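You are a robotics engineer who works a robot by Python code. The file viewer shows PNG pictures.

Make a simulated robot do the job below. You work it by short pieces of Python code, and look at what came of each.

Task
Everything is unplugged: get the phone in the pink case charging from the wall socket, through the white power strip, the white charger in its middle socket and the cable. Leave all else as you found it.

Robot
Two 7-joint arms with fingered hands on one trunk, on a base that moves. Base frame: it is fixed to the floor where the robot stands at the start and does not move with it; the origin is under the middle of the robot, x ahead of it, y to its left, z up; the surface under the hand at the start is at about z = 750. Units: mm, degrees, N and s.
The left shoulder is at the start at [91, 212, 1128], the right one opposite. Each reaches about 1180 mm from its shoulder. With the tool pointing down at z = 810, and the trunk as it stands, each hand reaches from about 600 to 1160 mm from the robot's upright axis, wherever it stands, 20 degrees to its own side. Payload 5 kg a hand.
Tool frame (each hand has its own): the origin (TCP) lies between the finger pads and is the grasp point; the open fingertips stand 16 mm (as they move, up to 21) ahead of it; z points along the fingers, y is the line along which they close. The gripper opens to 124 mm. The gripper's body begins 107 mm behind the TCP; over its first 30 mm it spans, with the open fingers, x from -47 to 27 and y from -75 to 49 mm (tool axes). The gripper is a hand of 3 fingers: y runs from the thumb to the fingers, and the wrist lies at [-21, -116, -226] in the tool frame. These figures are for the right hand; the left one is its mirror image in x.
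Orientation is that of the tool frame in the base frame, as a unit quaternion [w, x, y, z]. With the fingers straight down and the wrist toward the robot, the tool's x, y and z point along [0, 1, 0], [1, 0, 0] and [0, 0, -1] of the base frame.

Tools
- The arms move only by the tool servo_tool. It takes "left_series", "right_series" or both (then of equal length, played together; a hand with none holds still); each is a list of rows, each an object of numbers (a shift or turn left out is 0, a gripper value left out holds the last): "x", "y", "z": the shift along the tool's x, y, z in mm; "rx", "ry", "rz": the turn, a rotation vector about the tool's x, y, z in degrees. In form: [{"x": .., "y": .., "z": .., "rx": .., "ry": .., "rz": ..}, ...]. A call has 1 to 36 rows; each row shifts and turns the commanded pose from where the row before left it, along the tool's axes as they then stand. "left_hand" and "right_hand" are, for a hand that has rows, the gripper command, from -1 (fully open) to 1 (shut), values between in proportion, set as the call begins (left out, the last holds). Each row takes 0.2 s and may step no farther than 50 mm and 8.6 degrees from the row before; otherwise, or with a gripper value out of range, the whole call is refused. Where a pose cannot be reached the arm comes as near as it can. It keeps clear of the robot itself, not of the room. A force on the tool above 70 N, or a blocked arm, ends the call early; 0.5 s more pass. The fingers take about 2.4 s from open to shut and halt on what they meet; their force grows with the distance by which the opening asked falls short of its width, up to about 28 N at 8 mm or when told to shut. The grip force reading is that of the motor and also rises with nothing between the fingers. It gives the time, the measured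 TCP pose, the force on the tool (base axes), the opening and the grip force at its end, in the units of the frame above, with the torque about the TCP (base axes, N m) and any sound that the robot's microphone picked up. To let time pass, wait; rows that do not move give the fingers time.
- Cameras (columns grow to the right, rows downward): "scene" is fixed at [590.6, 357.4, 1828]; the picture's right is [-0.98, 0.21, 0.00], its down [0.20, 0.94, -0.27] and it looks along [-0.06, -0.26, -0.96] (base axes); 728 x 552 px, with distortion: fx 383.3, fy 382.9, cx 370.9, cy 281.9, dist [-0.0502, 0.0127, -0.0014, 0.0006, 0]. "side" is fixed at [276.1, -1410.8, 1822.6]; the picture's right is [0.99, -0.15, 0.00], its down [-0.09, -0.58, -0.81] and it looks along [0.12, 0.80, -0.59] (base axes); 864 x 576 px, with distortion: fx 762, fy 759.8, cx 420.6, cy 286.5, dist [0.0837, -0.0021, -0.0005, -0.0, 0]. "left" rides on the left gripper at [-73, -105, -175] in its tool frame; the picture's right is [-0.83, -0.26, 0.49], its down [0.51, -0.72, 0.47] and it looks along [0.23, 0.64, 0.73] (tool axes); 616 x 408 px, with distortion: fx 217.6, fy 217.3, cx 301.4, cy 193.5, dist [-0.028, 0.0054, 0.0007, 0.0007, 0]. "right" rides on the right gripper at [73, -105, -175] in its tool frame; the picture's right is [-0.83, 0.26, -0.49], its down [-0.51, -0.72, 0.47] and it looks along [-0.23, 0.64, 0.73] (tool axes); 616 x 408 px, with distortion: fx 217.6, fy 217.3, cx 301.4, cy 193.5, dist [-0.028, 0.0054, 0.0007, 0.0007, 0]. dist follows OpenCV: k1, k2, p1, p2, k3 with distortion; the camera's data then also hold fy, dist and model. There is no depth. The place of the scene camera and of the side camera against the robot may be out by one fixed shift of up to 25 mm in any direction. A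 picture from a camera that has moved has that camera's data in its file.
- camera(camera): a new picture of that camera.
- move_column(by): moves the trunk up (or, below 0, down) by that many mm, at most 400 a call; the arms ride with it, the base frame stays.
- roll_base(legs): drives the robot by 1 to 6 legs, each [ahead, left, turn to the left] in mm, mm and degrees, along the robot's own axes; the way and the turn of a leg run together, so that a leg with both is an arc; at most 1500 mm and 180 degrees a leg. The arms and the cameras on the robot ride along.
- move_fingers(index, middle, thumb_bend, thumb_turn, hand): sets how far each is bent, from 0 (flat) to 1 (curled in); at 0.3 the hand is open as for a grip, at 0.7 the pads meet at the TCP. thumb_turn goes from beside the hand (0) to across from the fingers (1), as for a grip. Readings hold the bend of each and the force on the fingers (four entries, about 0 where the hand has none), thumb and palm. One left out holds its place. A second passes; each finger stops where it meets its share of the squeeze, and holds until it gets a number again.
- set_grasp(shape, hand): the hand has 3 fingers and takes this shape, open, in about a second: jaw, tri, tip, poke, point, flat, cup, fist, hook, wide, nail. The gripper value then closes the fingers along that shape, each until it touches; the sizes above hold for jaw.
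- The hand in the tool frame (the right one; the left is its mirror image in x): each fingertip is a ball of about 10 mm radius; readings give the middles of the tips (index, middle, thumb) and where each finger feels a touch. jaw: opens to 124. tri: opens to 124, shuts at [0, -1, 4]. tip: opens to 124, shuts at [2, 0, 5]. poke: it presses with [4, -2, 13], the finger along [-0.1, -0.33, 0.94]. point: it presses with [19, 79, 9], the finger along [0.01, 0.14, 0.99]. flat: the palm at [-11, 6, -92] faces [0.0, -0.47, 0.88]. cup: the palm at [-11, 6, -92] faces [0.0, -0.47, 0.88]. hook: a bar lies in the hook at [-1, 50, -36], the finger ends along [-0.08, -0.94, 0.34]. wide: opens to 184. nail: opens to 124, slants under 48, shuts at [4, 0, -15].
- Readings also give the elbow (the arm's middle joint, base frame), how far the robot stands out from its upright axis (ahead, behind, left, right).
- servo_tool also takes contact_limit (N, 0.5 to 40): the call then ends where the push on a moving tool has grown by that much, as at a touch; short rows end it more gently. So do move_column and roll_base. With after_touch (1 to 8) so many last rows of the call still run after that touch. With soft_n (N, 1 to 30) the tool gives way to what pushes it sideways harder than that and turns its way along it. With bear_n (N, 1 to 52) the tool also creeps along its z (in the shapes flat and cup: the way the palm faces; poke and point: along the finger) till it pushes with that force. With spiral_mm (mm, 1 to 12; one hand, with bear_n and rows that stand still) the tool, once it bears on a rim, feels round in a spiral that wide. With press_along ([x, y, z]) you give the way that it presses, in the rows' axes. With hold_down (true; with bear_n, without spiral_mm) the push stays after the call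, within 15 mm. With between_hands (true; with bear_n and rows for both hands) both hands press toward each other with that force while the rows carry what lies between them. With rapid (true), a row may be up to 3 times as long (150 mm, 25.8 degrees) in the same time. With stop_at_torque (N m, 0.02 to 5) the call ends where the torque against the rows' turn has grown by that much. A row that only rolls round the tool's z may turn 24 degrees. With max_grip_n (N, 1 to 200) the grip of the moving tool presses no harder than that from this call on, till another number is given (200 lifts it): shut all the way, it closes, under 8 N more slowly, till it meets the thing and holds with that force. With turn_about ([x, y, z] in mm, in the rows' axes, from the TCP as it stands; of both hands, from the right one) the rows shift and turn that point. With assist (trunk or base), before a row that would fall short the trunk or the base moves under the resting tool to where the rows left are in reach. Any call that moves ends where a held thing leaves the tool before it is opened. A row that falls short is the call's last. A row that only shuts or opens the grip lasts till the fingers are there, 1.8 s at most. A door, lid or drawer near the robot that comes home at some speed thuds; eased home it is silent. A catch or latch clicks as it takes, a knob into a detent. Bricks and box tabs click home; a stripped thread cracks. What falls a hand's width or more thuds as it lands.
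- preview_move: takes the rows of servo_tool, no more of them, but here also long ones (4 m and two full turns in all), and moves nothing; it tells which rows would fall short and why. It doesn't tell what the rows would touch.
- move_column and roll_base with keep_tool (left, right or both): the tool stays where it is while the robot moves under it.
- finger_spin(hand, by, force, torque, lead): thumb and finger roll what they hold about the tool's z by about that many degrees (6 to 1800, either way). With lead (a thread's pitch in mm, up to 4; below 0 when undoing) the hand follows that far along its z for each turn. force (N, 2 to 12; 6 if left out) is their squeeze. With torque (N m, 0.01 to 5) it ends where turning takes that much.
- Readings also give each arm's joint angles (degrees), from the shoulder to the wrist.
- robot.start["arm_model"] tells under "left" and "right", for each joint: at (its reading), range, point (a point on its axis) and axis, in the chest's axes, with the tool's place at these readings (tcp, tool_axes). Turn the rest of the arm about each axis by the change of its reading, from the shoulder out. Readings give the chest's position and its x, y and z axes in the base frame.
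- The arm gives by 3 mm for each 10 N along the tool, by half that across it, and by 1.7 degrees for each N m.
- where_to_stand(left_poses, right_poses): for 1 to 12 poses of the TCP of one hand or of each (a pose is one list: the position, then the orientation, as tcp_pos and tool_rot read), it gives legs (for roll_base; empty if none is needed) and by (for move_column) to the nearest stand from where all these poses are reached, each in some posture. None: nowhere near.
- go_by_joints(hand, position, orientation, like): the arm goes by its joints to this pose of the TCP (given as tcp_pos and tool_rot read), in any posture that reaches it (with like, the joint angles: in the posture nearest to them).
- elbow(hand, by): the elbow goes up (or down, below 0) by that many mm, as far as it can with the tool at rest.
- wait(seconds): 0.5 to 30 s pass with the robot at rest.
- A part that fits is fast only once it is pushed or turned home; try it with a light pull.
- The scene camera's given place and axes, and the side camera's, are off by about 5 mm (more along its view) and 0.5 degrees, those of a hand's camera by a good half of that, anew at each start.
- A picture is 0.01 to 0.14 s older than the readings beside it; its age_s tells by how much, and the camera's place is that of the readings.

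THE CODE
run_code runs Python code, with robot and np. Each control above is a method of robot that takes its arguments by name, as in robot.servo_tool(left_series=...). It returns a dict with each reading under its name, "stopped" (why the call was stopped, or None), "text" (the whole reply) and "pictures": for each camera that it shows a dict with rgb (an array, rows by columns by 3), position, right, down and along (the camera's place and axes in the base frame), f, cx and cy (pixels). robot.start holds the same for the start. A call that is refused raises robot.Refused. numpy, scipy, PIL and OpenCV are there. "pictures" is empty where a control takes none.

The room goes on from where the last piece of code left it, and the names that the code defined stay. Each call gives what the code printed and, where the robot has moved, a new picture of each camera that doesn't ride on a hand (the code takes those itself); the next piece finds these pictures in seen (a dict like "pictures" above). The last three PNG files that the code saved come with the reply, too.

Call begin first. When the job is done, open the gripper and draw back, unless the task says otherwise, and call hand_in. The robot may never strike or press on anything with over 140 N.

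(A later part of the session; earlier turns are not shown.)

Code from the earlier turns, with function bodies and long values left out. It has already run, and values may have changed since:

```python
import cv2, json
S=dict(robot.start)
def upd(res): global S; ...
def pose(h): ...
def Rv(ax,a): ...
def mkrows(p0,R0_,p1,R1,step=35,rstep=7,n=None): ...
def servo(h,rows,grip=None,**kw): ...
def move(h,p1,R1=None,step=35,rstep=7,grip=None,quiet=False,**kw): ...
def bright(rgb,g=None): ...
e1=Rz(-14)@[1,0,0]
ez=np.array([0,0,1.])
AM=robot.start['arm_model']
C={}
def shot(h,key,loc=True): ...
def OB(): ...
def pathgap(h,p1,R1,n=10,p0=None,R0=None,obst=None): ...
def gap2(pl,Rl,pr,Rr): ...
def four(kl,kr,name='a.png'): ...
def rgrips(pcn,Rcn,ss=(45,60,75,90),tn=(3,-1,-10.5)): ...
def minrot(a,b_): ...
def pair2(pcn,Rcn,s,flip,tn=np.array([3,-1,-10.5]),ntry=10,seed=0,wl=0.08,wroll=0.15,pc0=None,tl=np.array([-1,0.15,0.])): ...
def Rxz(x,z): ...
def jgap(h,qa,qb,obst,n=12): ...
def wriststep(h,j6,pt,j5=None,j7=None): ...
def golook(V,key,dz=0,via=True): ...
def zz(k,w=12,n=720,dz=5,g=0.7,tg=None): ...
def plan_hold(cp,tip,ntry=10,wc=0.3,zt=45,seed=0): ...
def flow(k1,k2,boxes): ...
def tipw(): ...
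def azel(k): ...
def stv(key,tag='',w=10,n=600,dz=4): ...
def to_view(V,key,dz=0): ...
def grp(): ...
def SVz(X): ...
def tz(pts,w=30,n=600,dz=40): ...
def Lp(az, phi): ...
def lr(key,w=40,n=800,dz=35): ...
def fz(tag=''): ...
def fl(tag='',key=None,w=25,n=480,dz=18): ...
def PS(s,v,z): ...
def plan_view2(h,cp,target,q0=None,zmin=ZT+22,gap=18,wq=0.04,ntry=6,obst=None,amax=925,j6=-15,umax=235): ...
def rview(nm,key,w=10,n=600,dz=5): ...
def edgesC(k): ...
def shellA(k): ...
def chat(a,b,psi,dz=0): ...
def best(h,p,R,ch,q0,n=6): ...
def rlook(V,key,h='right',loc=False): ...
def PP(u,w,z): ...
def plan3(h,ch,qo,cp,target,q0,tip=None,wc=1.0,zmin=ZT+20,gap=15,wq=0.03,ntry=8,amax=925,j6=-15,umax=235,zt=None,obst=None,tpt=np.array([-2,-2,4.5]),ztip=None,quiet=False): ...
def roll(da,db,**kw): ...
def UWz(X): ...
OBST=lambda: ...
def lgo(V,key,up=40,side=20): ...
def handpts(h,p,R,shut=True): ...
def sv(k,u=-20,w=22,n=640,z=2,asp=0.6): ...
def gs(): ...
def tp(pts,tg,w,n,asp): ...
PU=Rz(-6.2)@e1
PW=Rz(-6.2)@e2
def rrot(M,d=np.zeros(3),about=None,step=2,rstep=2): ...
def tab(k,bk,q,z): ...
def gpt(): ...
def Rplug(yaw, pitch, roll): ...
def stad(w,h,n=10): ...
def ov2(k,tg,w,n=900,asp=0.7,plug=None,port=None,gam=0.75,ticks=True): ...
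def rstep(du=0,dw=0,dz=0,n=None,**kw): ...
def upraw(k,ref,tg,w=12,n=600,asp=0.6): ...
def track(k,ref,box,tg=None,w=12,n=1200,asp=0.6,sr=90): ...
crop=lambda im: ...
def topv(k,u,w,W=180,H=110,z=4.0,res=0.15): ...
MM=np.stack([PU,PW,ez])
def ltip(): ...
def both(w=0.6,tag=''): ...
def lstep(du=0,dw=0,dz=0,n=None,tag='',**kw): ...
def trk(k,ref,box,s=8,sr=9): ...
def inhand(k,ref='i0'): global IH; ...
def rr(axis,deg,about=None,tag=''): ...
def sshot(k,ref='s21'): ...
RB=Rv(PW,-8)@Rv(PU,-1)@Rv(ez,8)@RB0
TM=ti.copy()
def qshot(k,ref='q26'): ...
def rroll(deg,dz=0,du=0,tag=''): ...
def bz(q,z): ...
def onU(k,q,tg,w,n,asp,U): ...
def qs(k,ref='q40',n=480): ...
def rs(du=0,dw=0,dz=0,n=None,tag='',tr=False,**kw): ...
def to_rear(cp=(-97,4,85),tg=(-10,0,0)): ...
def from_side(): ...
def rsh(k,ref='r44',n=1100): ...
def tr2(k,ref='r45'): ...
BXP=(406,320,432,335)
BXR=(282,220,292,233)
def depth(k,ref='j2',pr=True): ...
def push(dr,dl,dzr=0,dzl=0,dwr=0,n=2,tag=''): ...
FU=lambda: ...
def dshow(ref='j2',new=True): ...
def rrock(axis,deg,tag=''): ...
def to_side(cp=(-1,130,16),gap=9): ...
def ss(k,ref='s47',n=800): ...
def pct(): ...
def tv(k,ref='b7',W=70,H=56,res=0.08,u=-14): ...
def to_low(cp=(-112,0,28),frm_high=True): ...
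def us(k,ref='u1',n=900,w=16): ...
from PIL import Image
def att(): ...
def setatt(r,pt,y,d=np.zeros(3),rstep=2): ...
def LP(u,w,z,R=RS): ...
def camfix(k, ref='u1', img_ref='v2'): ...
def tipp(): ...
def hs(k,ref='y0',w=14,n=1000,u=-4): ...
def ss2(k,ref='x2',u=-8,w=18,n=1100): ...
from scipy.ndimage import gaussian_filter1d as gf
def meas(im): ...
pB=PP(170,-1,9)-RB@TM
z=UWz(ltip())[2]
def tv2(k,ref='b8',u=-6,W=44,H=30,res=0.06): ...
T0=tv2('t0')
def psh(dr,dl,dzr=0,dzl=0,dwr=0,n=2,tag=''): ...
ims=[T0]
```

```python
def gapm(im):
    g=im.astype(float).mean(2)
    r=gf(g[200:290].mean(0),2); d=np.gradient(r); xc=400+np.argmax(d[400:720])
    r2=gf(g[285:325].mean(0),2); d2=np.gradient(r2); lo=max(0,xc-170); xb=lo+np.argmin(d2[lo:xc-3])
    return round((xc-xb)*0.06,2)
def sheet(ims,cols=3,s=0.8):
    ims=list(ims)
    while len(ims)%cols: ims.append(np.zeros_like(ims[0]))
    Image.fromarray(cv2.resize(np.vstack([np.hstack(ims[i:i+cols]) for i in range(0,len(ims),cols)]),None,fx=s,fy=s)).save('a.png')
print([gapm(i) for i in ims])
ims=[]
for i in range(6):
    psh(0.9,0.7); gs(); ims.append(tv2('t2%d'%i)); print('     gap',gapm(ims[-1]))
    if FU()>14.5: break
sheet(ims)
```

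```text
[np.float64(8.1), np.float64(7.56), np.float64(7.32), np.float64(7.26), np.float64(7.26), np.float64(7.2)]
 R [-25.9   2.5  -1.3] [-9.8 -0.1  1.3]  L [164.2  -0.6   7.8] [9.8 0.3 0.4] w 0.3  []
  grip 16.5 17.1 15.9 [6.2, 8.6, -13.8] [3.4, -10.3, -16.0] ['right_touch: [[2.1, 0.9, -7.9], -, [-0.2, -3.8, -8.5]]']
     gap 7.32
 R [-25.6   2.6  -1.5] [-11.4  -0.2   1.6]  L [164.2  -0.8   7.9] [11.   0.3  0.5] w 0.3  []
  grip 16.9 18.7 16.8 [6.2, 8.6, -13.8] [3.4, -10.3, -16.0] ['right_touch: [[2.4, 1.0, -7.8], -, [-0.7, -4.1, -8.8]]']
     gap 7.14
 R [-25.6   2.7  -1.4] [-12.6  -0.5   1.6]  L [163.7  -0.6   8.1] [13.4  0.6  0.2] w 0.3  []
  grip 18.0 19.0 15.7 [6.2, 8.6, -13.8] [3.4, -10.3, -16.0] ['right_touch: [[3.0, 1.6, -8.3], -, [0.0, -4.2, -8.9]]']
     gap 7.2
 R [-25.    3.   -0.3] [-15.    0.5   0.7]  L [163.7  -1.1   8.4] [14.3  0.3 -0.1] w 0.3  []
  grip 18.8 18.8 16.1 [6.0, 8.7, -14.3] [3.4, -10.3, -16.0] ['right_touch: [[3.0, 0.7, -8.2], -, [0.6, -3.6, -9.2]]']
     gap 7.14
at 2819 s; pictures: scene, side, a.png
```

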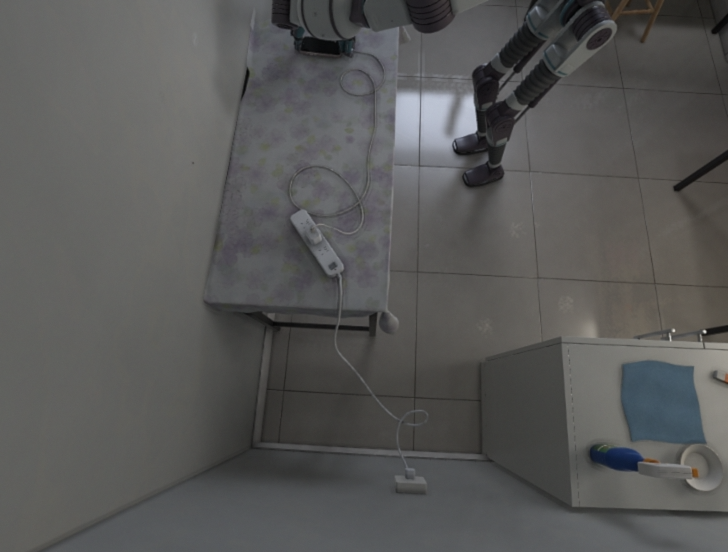

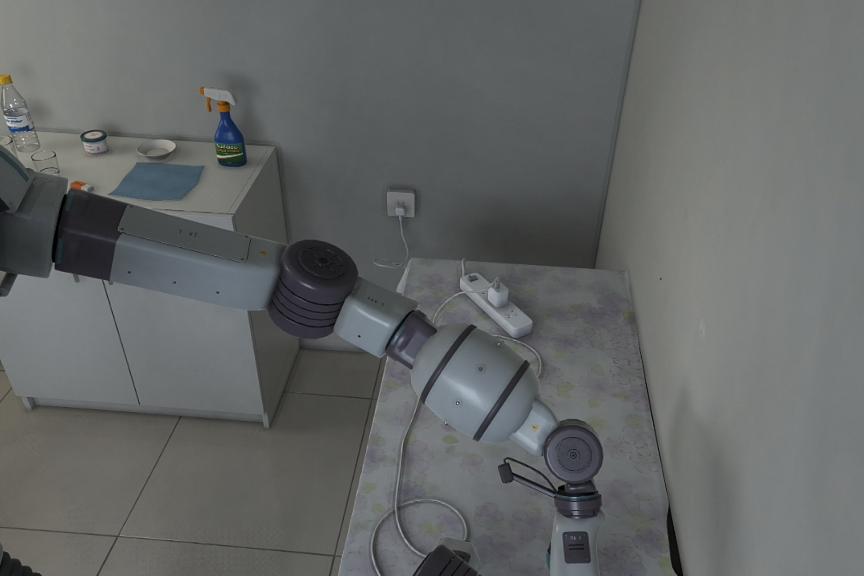

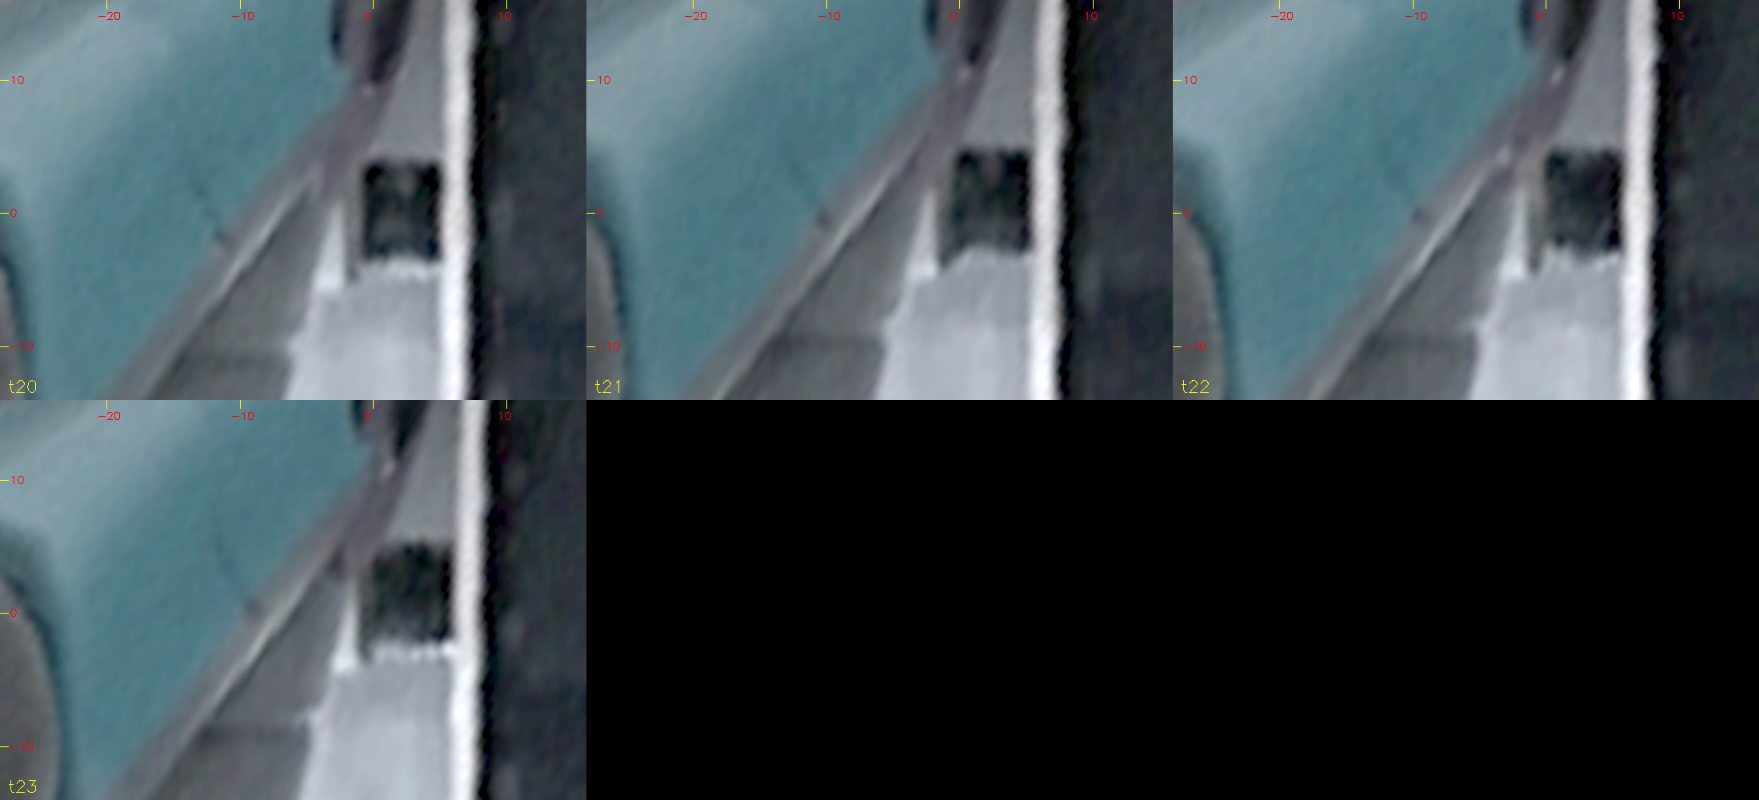

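```python
def rk(du=0,dw=0,dz=0,rot=None,tag='',about=None):
    p,R=pose('right'); d=du*PU+dw*PW+dz*ez; M=np.eye(3)
    if rot is not None:
        M=Rv(*rot); g=tipp() if about is None else about; d=d+(g-p)-M@(g-p)
    servo('right',mkrows(np.zeros(3),R,d,M@R,1,1,n=2)); both(0.5,tag); im=tv2('tt'); cv2.putText(im,tag,(10,60),0,0.9,(255,255,0),2); g=gapm(im); print('     gap',g); return im,g
ims=[]
for tag,kw in [('dn',dict(dz=-1.2)),('up',dict(dz=2.4)),('mid',dict(dz=-1.2)),('left',dict(dw=1.2)),('right',dict(dw=-2.4)),('mid',dict(dw=1.2))]:
    im,g=rk(tag=tag,**kw); ims.append(im)
    if g<6.5: break
sheet(ims)
```

```text
dn R [-23.8   3.2  -3. ] [-15.1   0.5   2.4]  L [163.7  -1.    8.5] [14.6  0.4  0.1] w 0.3  []
     gap 7.2
up R [-24.4   3.   -1. ] [-15.1   0.    0.3]  L [163.8  -1.3   8.5] [14.7  0.1  0.2] w 0.3  []
     gap 7.14
mid R [-24.4   2.6  -1.5] [-14.9   0.5   1.1]  L [163.7  -1.1   8.5] [14.4  0.4 -0. ] w 0.3  []
     gap 7.2
left R [-24.    3.6  -1.2] [-14.5  -1.    1.7]  L [163.7  -1.5   8.5] [14.8  0.1  0.2] w 0.3  []
     gap 7.26
right R [-24.2   2.1  -1.9] [-14.4   0.7   1.4]  L [163.6  -1.2   8.5] [14.6  0.   0. ] w 0.3  []
     gap 7.14
mid R [-23.5   2.8  -1.3] [-14.9  -0.5   1.6]  L [163.7  -1.4   8.5] [14.3  0.2 -0.2] w 0.3  []
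     gap 7.14
at 2827 s; pictures: scene, side, a.png
```

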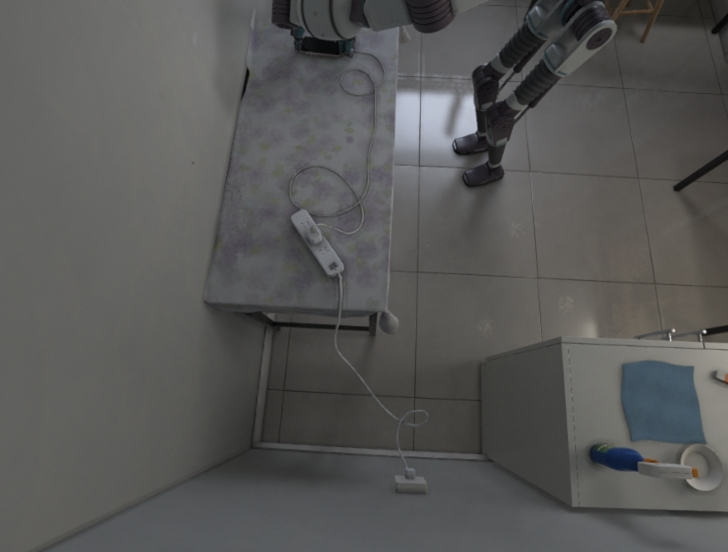

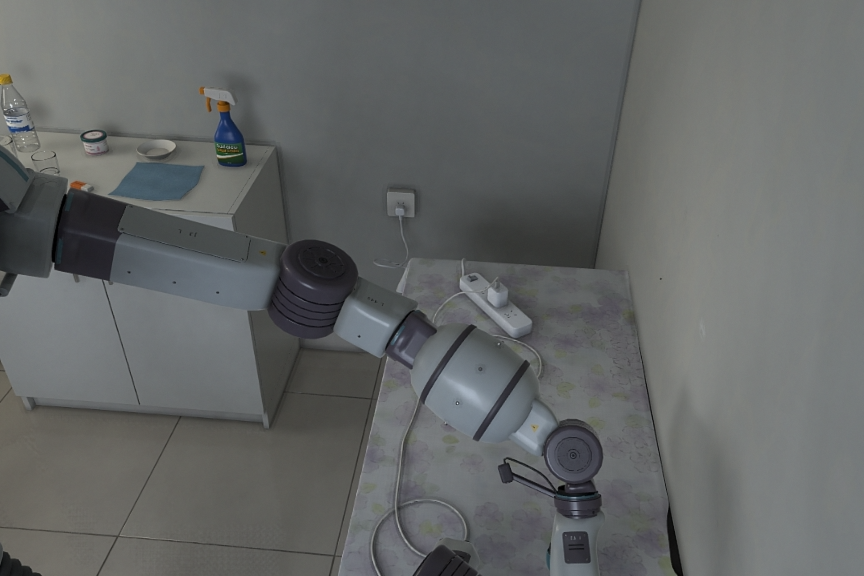

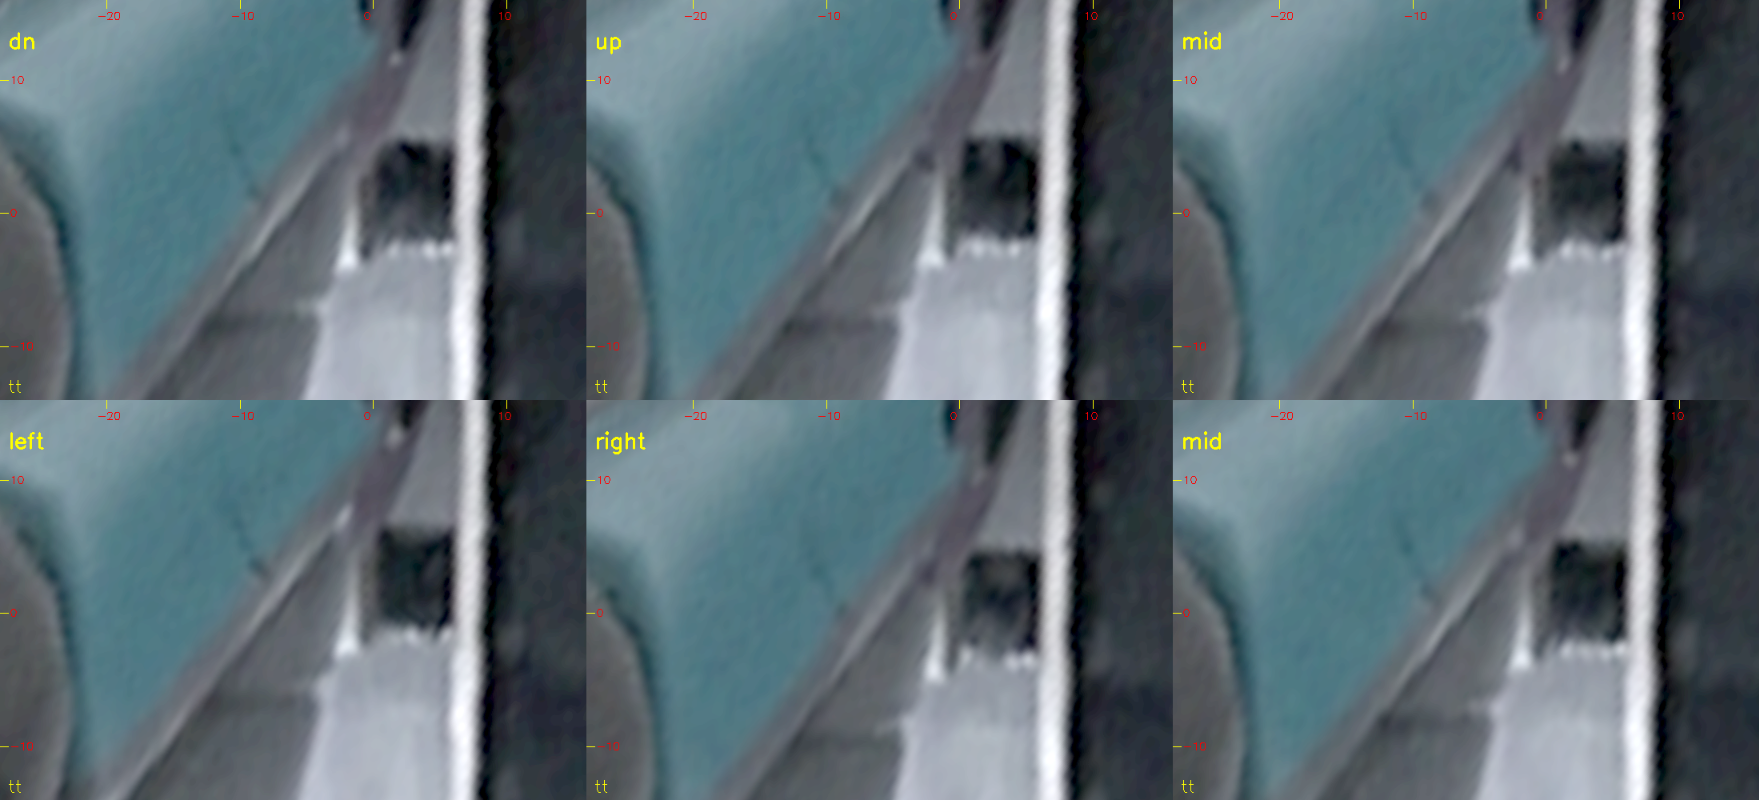

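```python
p,R=pose('right'); TP=R.T@(pct()+28*PU+0.8*ez-p)
ims=[]; tot=0
for dg in [-1.5,-1.5,-1.5,3,3,1.5,1.5,-3,-1.5]:
    tot+=dg; im,g=rk(rot=(PU,dg),tag='roll %.1f'%tot); ims.append(im)
    if g<6.7: break
att(); gs(); sheet(ims,s=0.7)
```

```text
roll -1.5 R [-23.5   2.6  -1.3] [-13.8  -0.2   1.1]  L [163.5  -1.3   8.6] [14.3 -0.  -0.2] w 0.3  []
     gap 7.14
roll -3.0 R [-23.5   3.   -1.2] [-14.2  -0.4   1. ]  L [163.6  -1.4   8.5] [14.  -0.2  0.4] w 0.3  []
     gap 7.14
roll -4.5 R [-23.6   3.   -1.1] [-12.2   0.2   0.9]  L [163.3  -1.3   8.5] [12.9  0.6  1.1] w 0.3  []
     gap 7.14
roll -1.5 R [-23.8   2.7  -1.3] [-12.    0.2   0.6]  L [163.3  -1.3   8.5] [13.   0.3  0.4] w 0.3  []
     gap 7.08
roll 1.5 R [-24.7   1.9  -0.9] [-12.1  -0.5   1.9]  L [163.3  -1.3   8.6] [13.2  0.6  1. ] w 0.3  []
     gap 7.02
roll 3.0 R [-24.5   1.8  -1. ] [-13.6   0.3   2.2]  L [163.4  -1.2   8.7] [13.9  0.1  0.1] w 0.3  []
     gap 6.9
roll 4.5 R [-24.6   1.4  -0.4] [-12.9  -0.1   1.2]  L [163.3  -1.2   8.7] [12.9  0.1  0.7] w 0.3  []
     gap 3.06
   hand roll 3.3 pitch(down) 2.5 yaw -10.2
  grip 21.5 25.7 15.8 [6.4, 7.9, -14.0] [4.3, -10.4, -16.4] ['right_touch: [[3.4, 0.9, -7.7], -, [0.2, -3.5, -8.8]]']
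at 2836 s; pictures: scene, side, a.png
```

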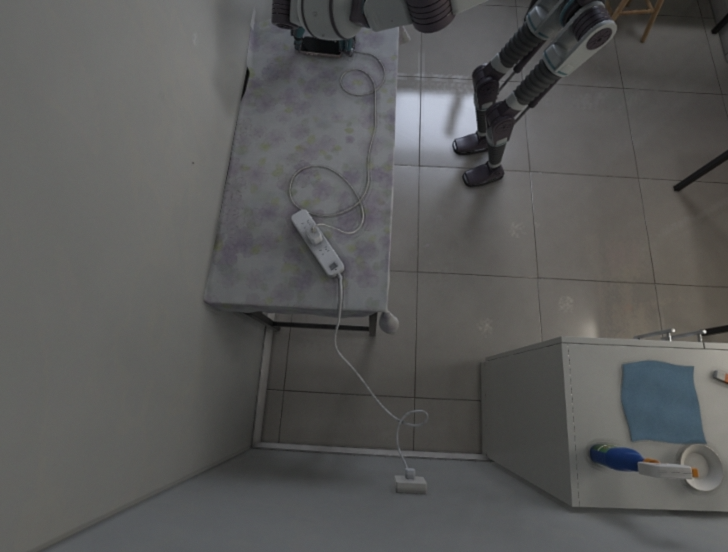

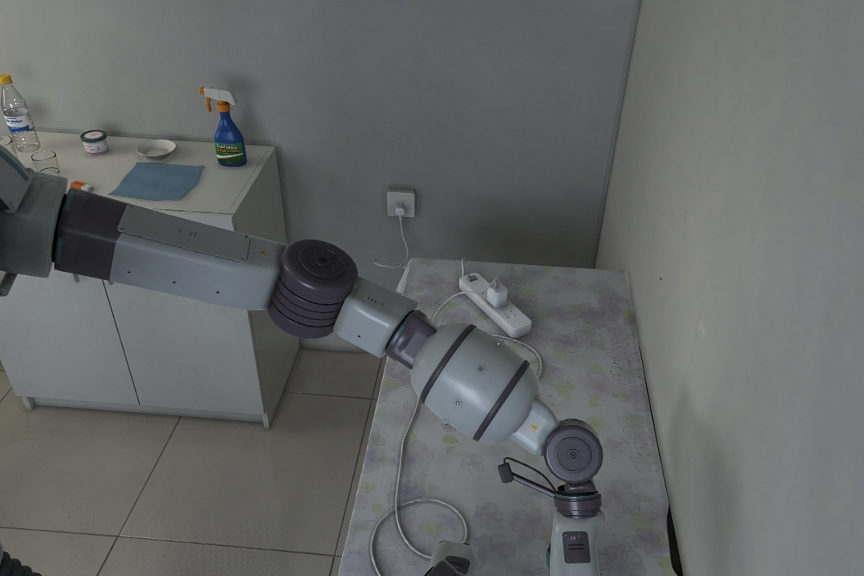

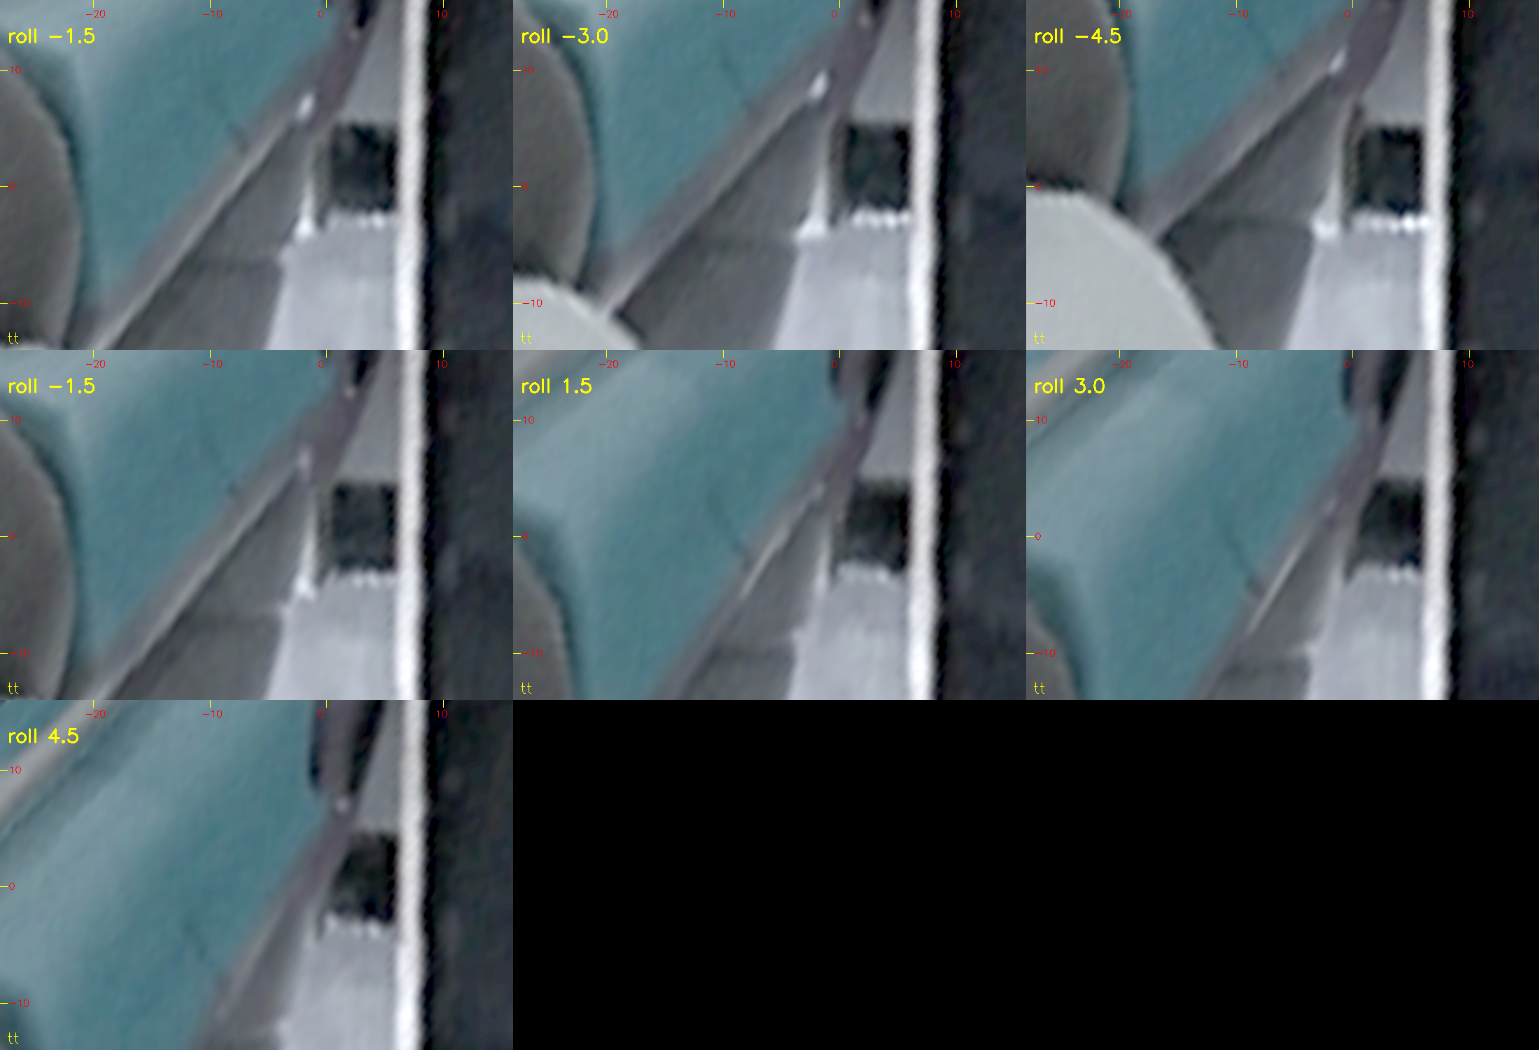

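```python
print(S['text'][:1800])
c=shot('left','b9',loc=False); Image.fromarray(cv2.resize(bright(c['rgb'][60:260,380:616]),None,fx=5,fy=5,interpolation=cv2.INTER_CUBIC)).save('a.png')
c=shot('right','j4',loc=False); Image.fromarray(cv2.resize(bright(c['rgb']),None,fx=2,fy=2,interpolation=cv2.INTER_CUBIC)).save('b.png')
print(AM['right']['range'])
```

```text
clock: 2835.9
left_tcp_pos: [578.2, -843.0, 770.5]
left_tool_rot: [0.025, 0.992, -0.105, 0.068]
left_ft_force: [12.7, -3.5, 0.8]
left_mean force: [12.12, -4.36, 0.67]
left_moment: [-0.03, -0.1, 0.06]
left_width: 0.0
left_gripper_force: 9.6
left_shape: tip
left_bend: [0.65, 0.93, 0.7, 1.0]
left_finger forces: [12.1, 0.0, 0.0, 0.0, 2.9, 0.0]
left_fingertips: [[-3.2, 7.9, 5.7], [13.4, -3.9, -56.9], [3.0, -9.1, 4.3]]
left_touch: [[-8.6, 5.7, 5.7], -, [-3.7, -5.5, 6.0]]
left_joint angles: [89.5, 2.5, -95.8, 38.8, -57.3, 51.7, 93.5]
left_elbow: [249.5, -487.2, 1147.0]
right_tcp_pos: [401.7, -782.6, 748.2]
right_tool_rot: [-0.021, 0.223, 0.974, 0.034]
right_ft_force: [-12.3, 4.6, 2.1]
right_mean force: [-12.1, 4.36, 1.18]
right_moment: [-0.12, -0.12, -0.06]
right_width: 0.3
right_gripper_force: 15.8
right_shape: nail
right_bend: [0.75, 1.0, 0.54, 1.0]
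right_finger forces: [21.5, 0.0, 0.0, 0.1, 25.7, 0.0]
right_fingertips: [[6.4, 7.9, -14.0], [-12.2, -2.8, -69.5], [4.3, -10.4, -16.4]]
right_touch: [[3.4, 0.9, -7.7], -, [0.2, -3.5, -8.8]]
right_joint angles: [63.6, 44.5, -68.7, 95.0, 77.2, -43.5, -26.1]
right_elbow: [61.4, -1206.5, 1057.7]
trunk travel left (down, up): [-500.0, 64.0]
robot x, y, heading: [-253.2, -682.2, -0.1]
stands out: [907.0, 260.0, 286.0, 615.0]
chest position: [-220.8, -683.4, 1319.2]
chest axes: [[0.9423, -0.002, -0.3348], [0.0021, 1.0, -0.0001], [0.3348, -0.0006, 0.9423]]
[[-66.0, 170.0], [-23.0, 147.0], [-147.0, 147.0], [2.0, 144.0], [-164.0, 164.0], [-115.0, 115.0], [-172.0, 172.0]]
at 2836 s; pictures: a.png, b.png
```

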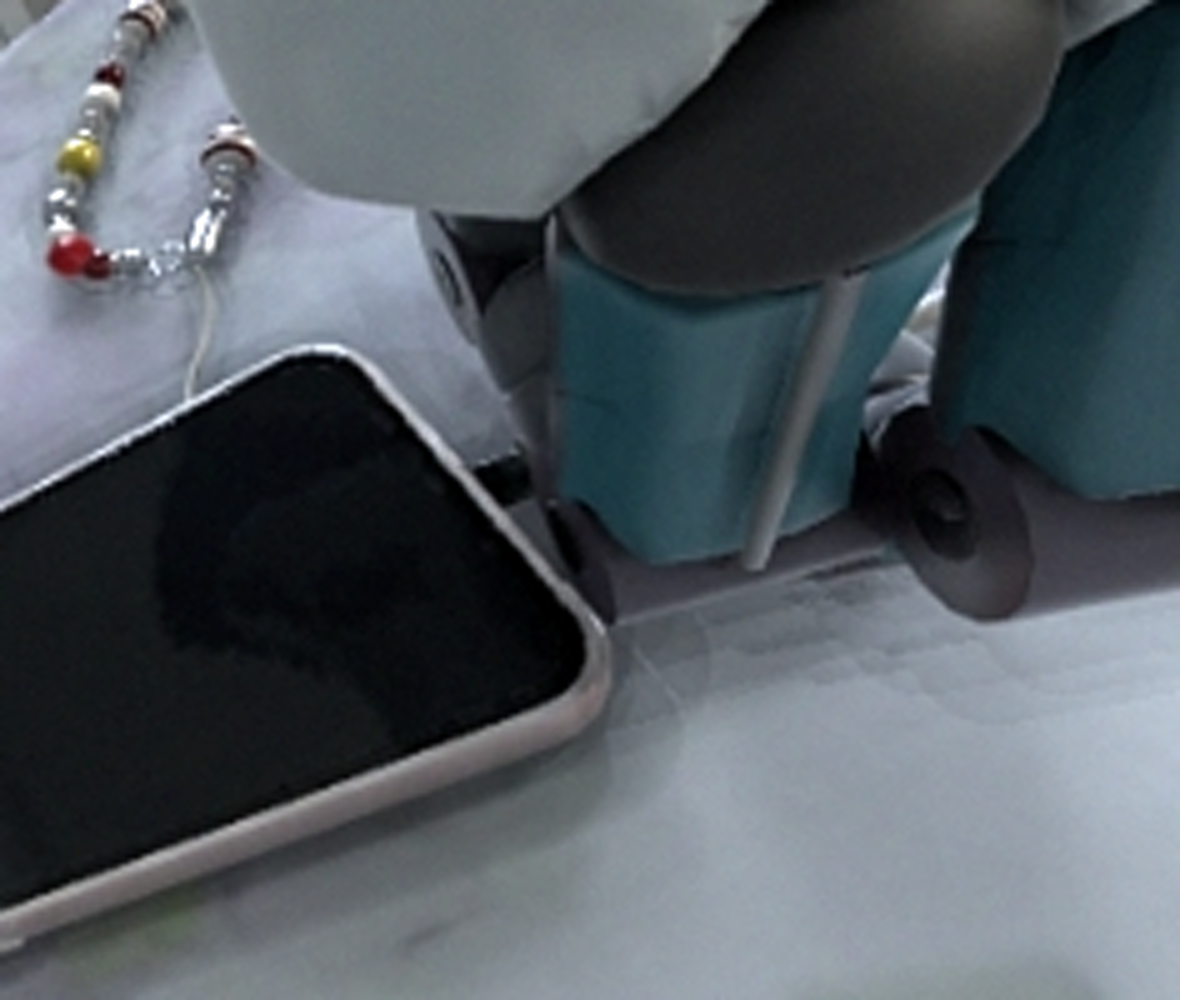

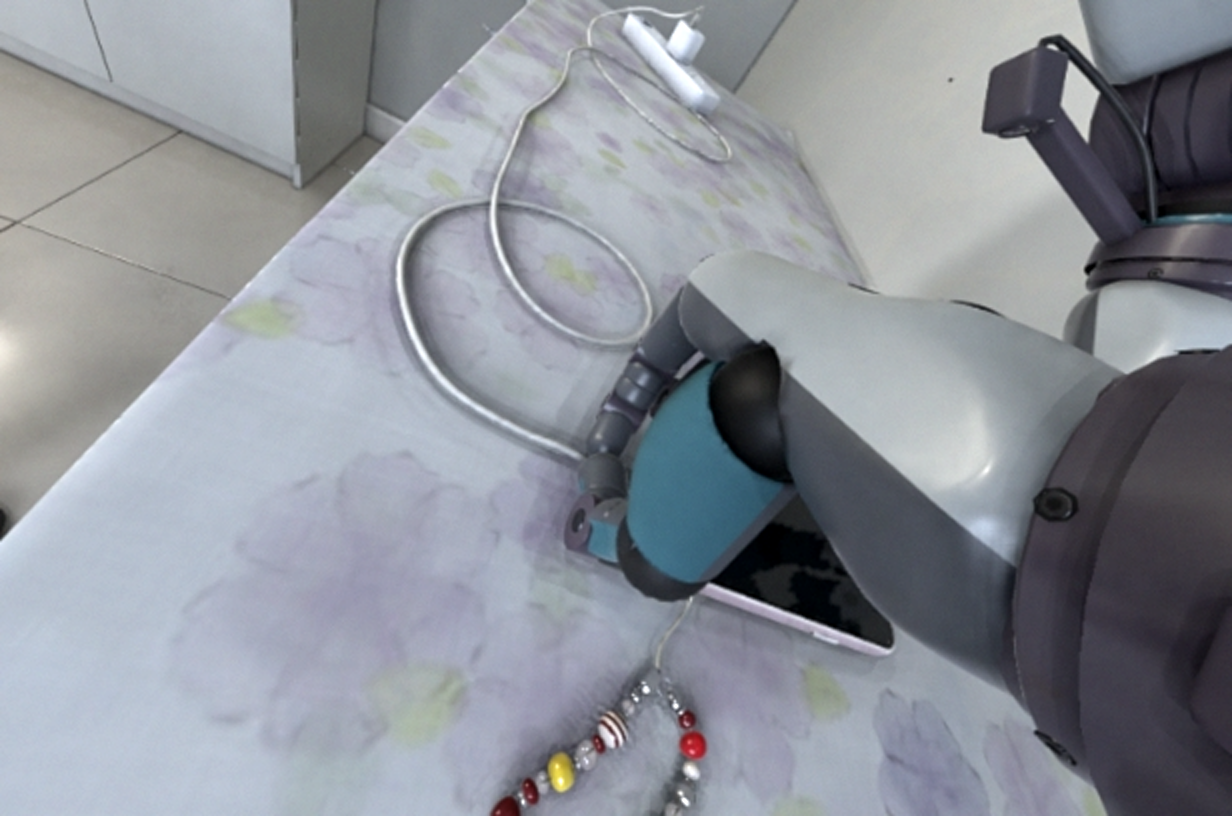

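```python
e2=np.cross(ez,e1); print(e1,e2); att()
import types
mine={'e','e2','gp','ax','lt','T','pt','tg','d','a','b','c','p','R','z','g','dg','tot','im','im2','ims','res','w0','qo','q0','cp','to','back','X','uv','x','y','nm','v1','v2','rows','i','f','kw','tag','V1','V2','V4','VV','RS','LP','TP','T0','Rr0','pB','gf','LOW'}
def gl(co):
    import dis
    s={i.argval for i in dis.get_instructions(co) if i.opname=='LOAD_GLOBAL'}
    for k in co.co_consts:
        if isinstance(k,types.CodeType): s|=gl(k)
    return s
for k,v in list(globals().items()):
    if isinstance(v,types.FunctionType) and v.__globals__ is globals():
        s=gl(v.__code__)&mine
        if s: print(k,s)
```

```text
[ 0.97 -0.24  0.  ] [ 0.24  0.97 -0.  ]
   hand roll 3.6 pitch(down) 2.9 yaw -0.3
tracks {'e2'}
RM {'e2'}
ab {'e2'}
Rwall {'e2'}
localize {'e2'}
ont {'R', 'p'}
_loc {'e2'}
Rpick {'e2'}
jpath {'e2'}
Rcord {'e2'}
meas {'gf'}
bz {'back', 'c'}
tipp {'TP'}
gapm {'gf'}
at 2836 s; pictures: none, as the robot has not moved
```

```python
im,g=rk(rot=(PU,-3.5),tag='roll 1'); ims=[im]
for i in range(8):
    psh(0.9,0.7); gs(); im=tv2('t3%d'%i); ims.append(im); g=gapm(im); print('     gap',g)
    if FU()>20.5 or g<6.3: break
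att(); sheet(ims,s=0.7)
```

```text
roll 1 R [-24.7   1.7  -0.8] [-12.   -0.1   2. ]  L [163.3  -1.3   8.6] [13.   0.2  1. ] w 0.3  []
     gap 6.96
 R [-24.6   1.6  -0.9] [-14.5   0.2   1.7]  L [163.   -1.2   7.7] [15.1  0.5  0.6] w 0.3  []
  grip 20.3 26.2 16.4 [6.4, 7.9, -14.0] [4.3, -10.4, -16.4] ['right_touch: [[2.6, 1.1, -8.0], -, [-0.1, -4.2, -9.5]]']
     gap 3.84
   hand roll 0.6 pitch(down) 2.8 yaw -0.2
at 2838 s; pictures: scene, side, a.png
```

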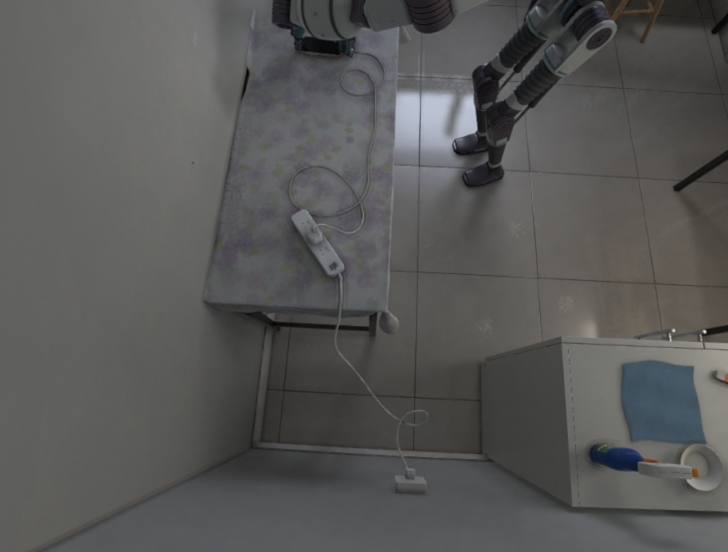

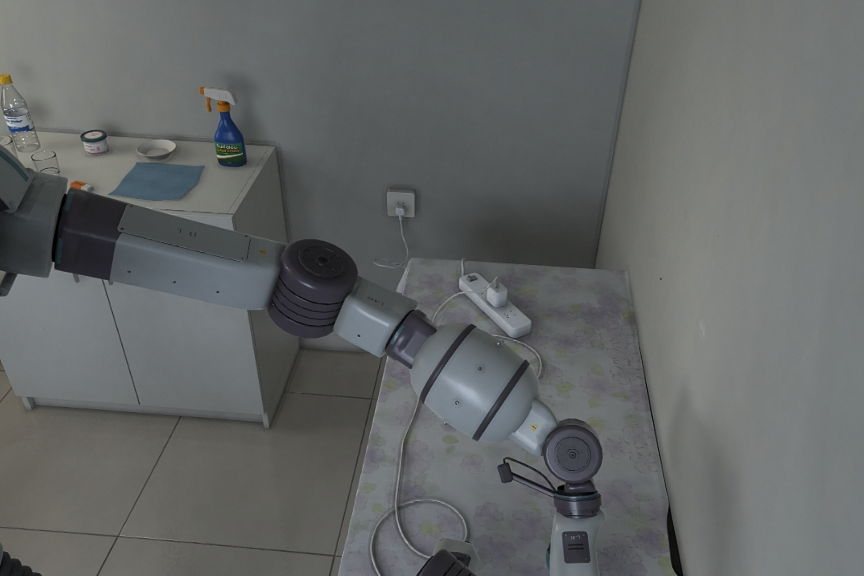

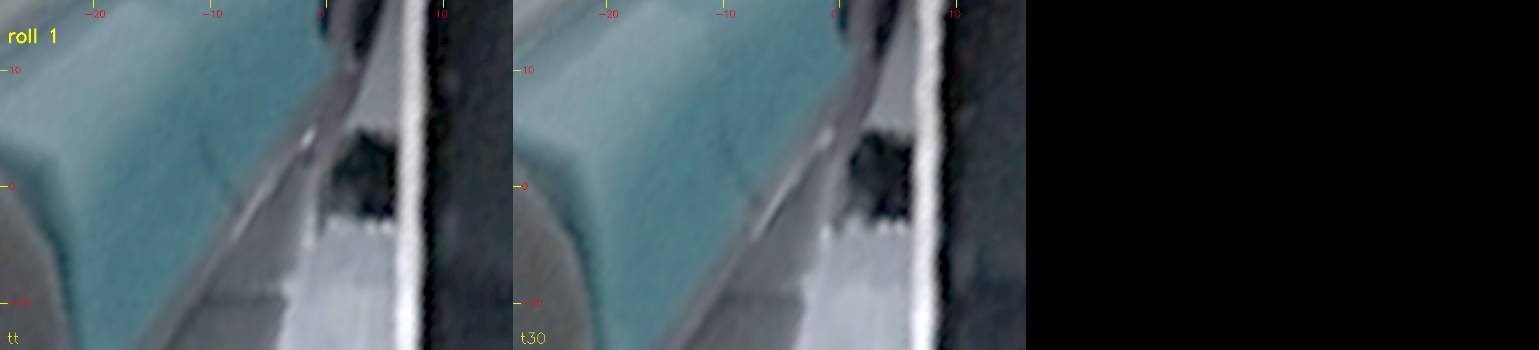

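```python
def gapm(im):
    g=im.astype(float).mean(2)
    r=gf(g[215:275].mean(0),2); d=np.gradient(r); xc=400+np.argmax(d[400:720]); lo=max(0,xc-135); xb=lo+np.argmin(d[lo:xc-3])
    return round((xc-xb)*0.06,2)
print(gapm(T0),[gapm(i) for i in ims])
ims=[]
for i in range(6):
    psh(0.9,0.7); gs(); im=tv2('t4%d'%i); ims.append(im); g=gapm(im); print('     gap',g)
    if FU()>20.5 or g<4.5: break
att(); sheet(ims,s=0.7)
```

```text
8.04 [np.float64(5.58), np.float64(5.46)]
 R [-24.1   3.7  -1.2] [-15.7   0.5   2.1]  L [161.2  -1.9   8.2] [16.2  0.6  0.3] w 0.3  []
  grip 22.3 29.5 15.0 [6.4, 7.9, -14.0] [4.9, -9.8, -16.0] ['right_touch: [[2.9, 1.5, -8.2], -, [1.7, -4.3, -8.6]]']
     gap 5.1
 R [-24.4   3.8  -1.2] [-16.3   0.5   1.5]  L [160.7  -2.    8.2] [17.   0.3  1.3] w 0.3  []
  grip 22.2 30.1 16.2 [6.4, 7.9, -14.0] [4.9, -9.8, -16.0] ['right_touch: [[3.2, 0.8, -7.3], -, [0.7, -3.7, -9.1]]']
     gap 5.04
 R [-24.    3.3  -1.2] [-18.    1.    1.6]  L [160.5  -1.6   8.6] [17.8  0.4  0.2] w 0.3  []
  grip 22.6 30.4 16.1 [6.4, 7.9, -14.0] [4.9, -9.8, -16.0] ['right_touch: [[2.5, 1.2, -7.7], -, [1.8, -4.3, -9.5]]']
     gap 4.38
   hand roll 0.4 pitch(down) 2.8 yaw -0.0
at 2842 s; pictures: scene, side, a.png
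```

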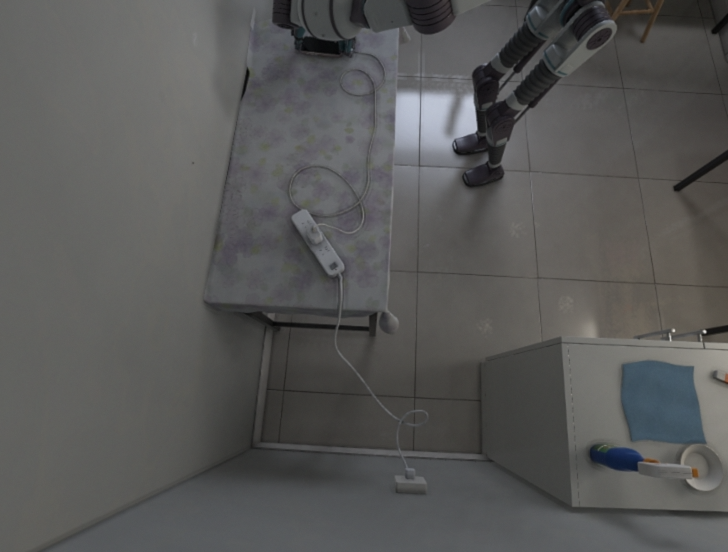

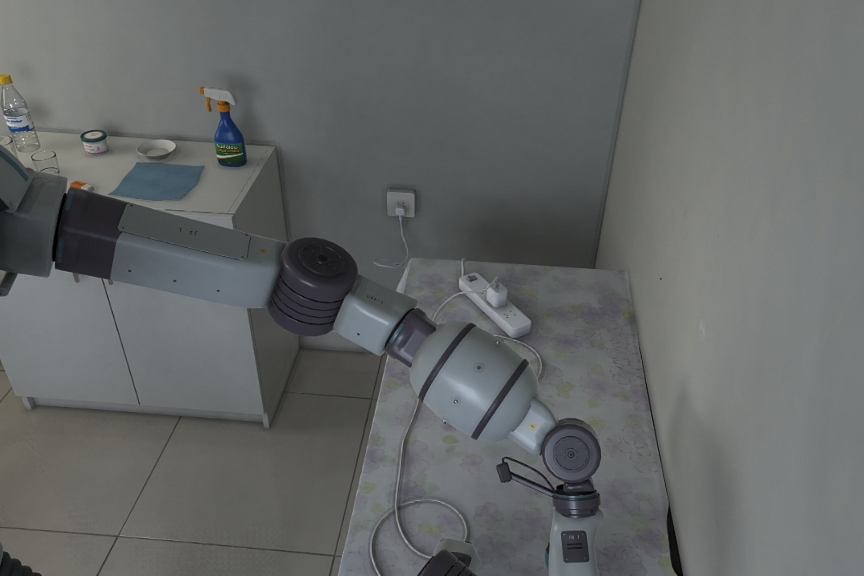

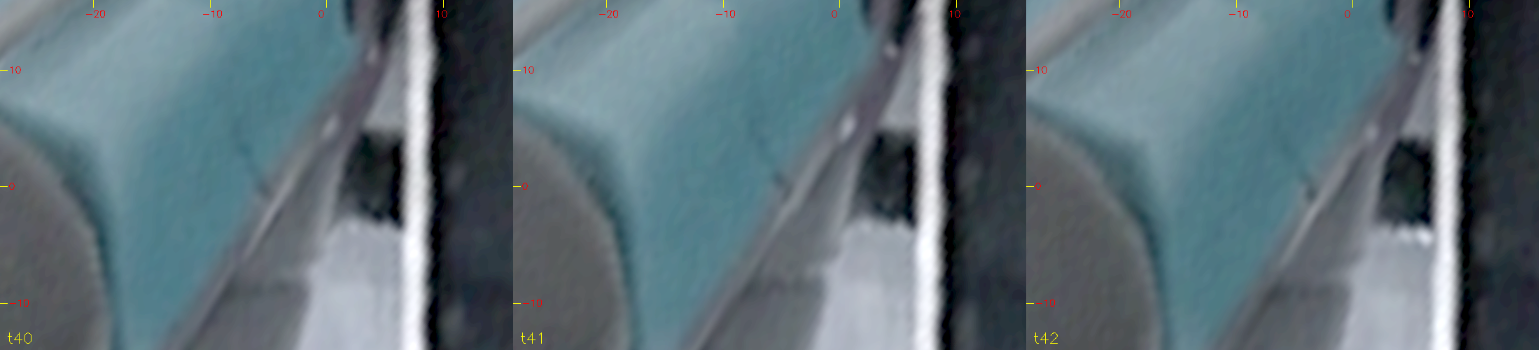

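```python
psh(0.9,0.7)
for tag,kw in [('up',dict(dz=1.5)),('dn',dict(dz=-2.4)),('mid',dict(dz=1.4)),('left',dict(dw=1.3)),('right',dict(dw=-2.6)),('mid',dict(dw=1.3))]:
    F0=FU(); im,g=rk(tag=tag,**kw)
    if FU()<F0-2.5: break
gs()
shot('right','j5',loc=False)
f=lambda k: cv2.resize(bright(C[k]['rgb'][170:350,240:460]),None,fx=4,fy=4,interpolation=cv2.INTER_CUBIC)
Image.fromarray(np.hstack([f('j3'),f('j5')])).save('a.png')
```

```text
R [-21.7   3.4  -1.7] [-18.3   0.8   2.2]  L [162.1  -0.8   8.4] [17.9  0.3  0.3] w 0.3  []
up R [-21.3   1.4  -1.5] [-15.5   0.3   0.5]  L [161.5  -0.7   8.3] [15.5  0.7  0.7] w 0.3  []
     gap 4.26
  grip 17.8 32.2 16.2 [6.4, 7.9, -14.0] [7.4, -11.2, -16.4] ['right_touch: [[4.2, 1.2, -7.0], -, [2.0, -4.5, -8.0]]']
at 2845 s; pictures: scene, side, a.png
```

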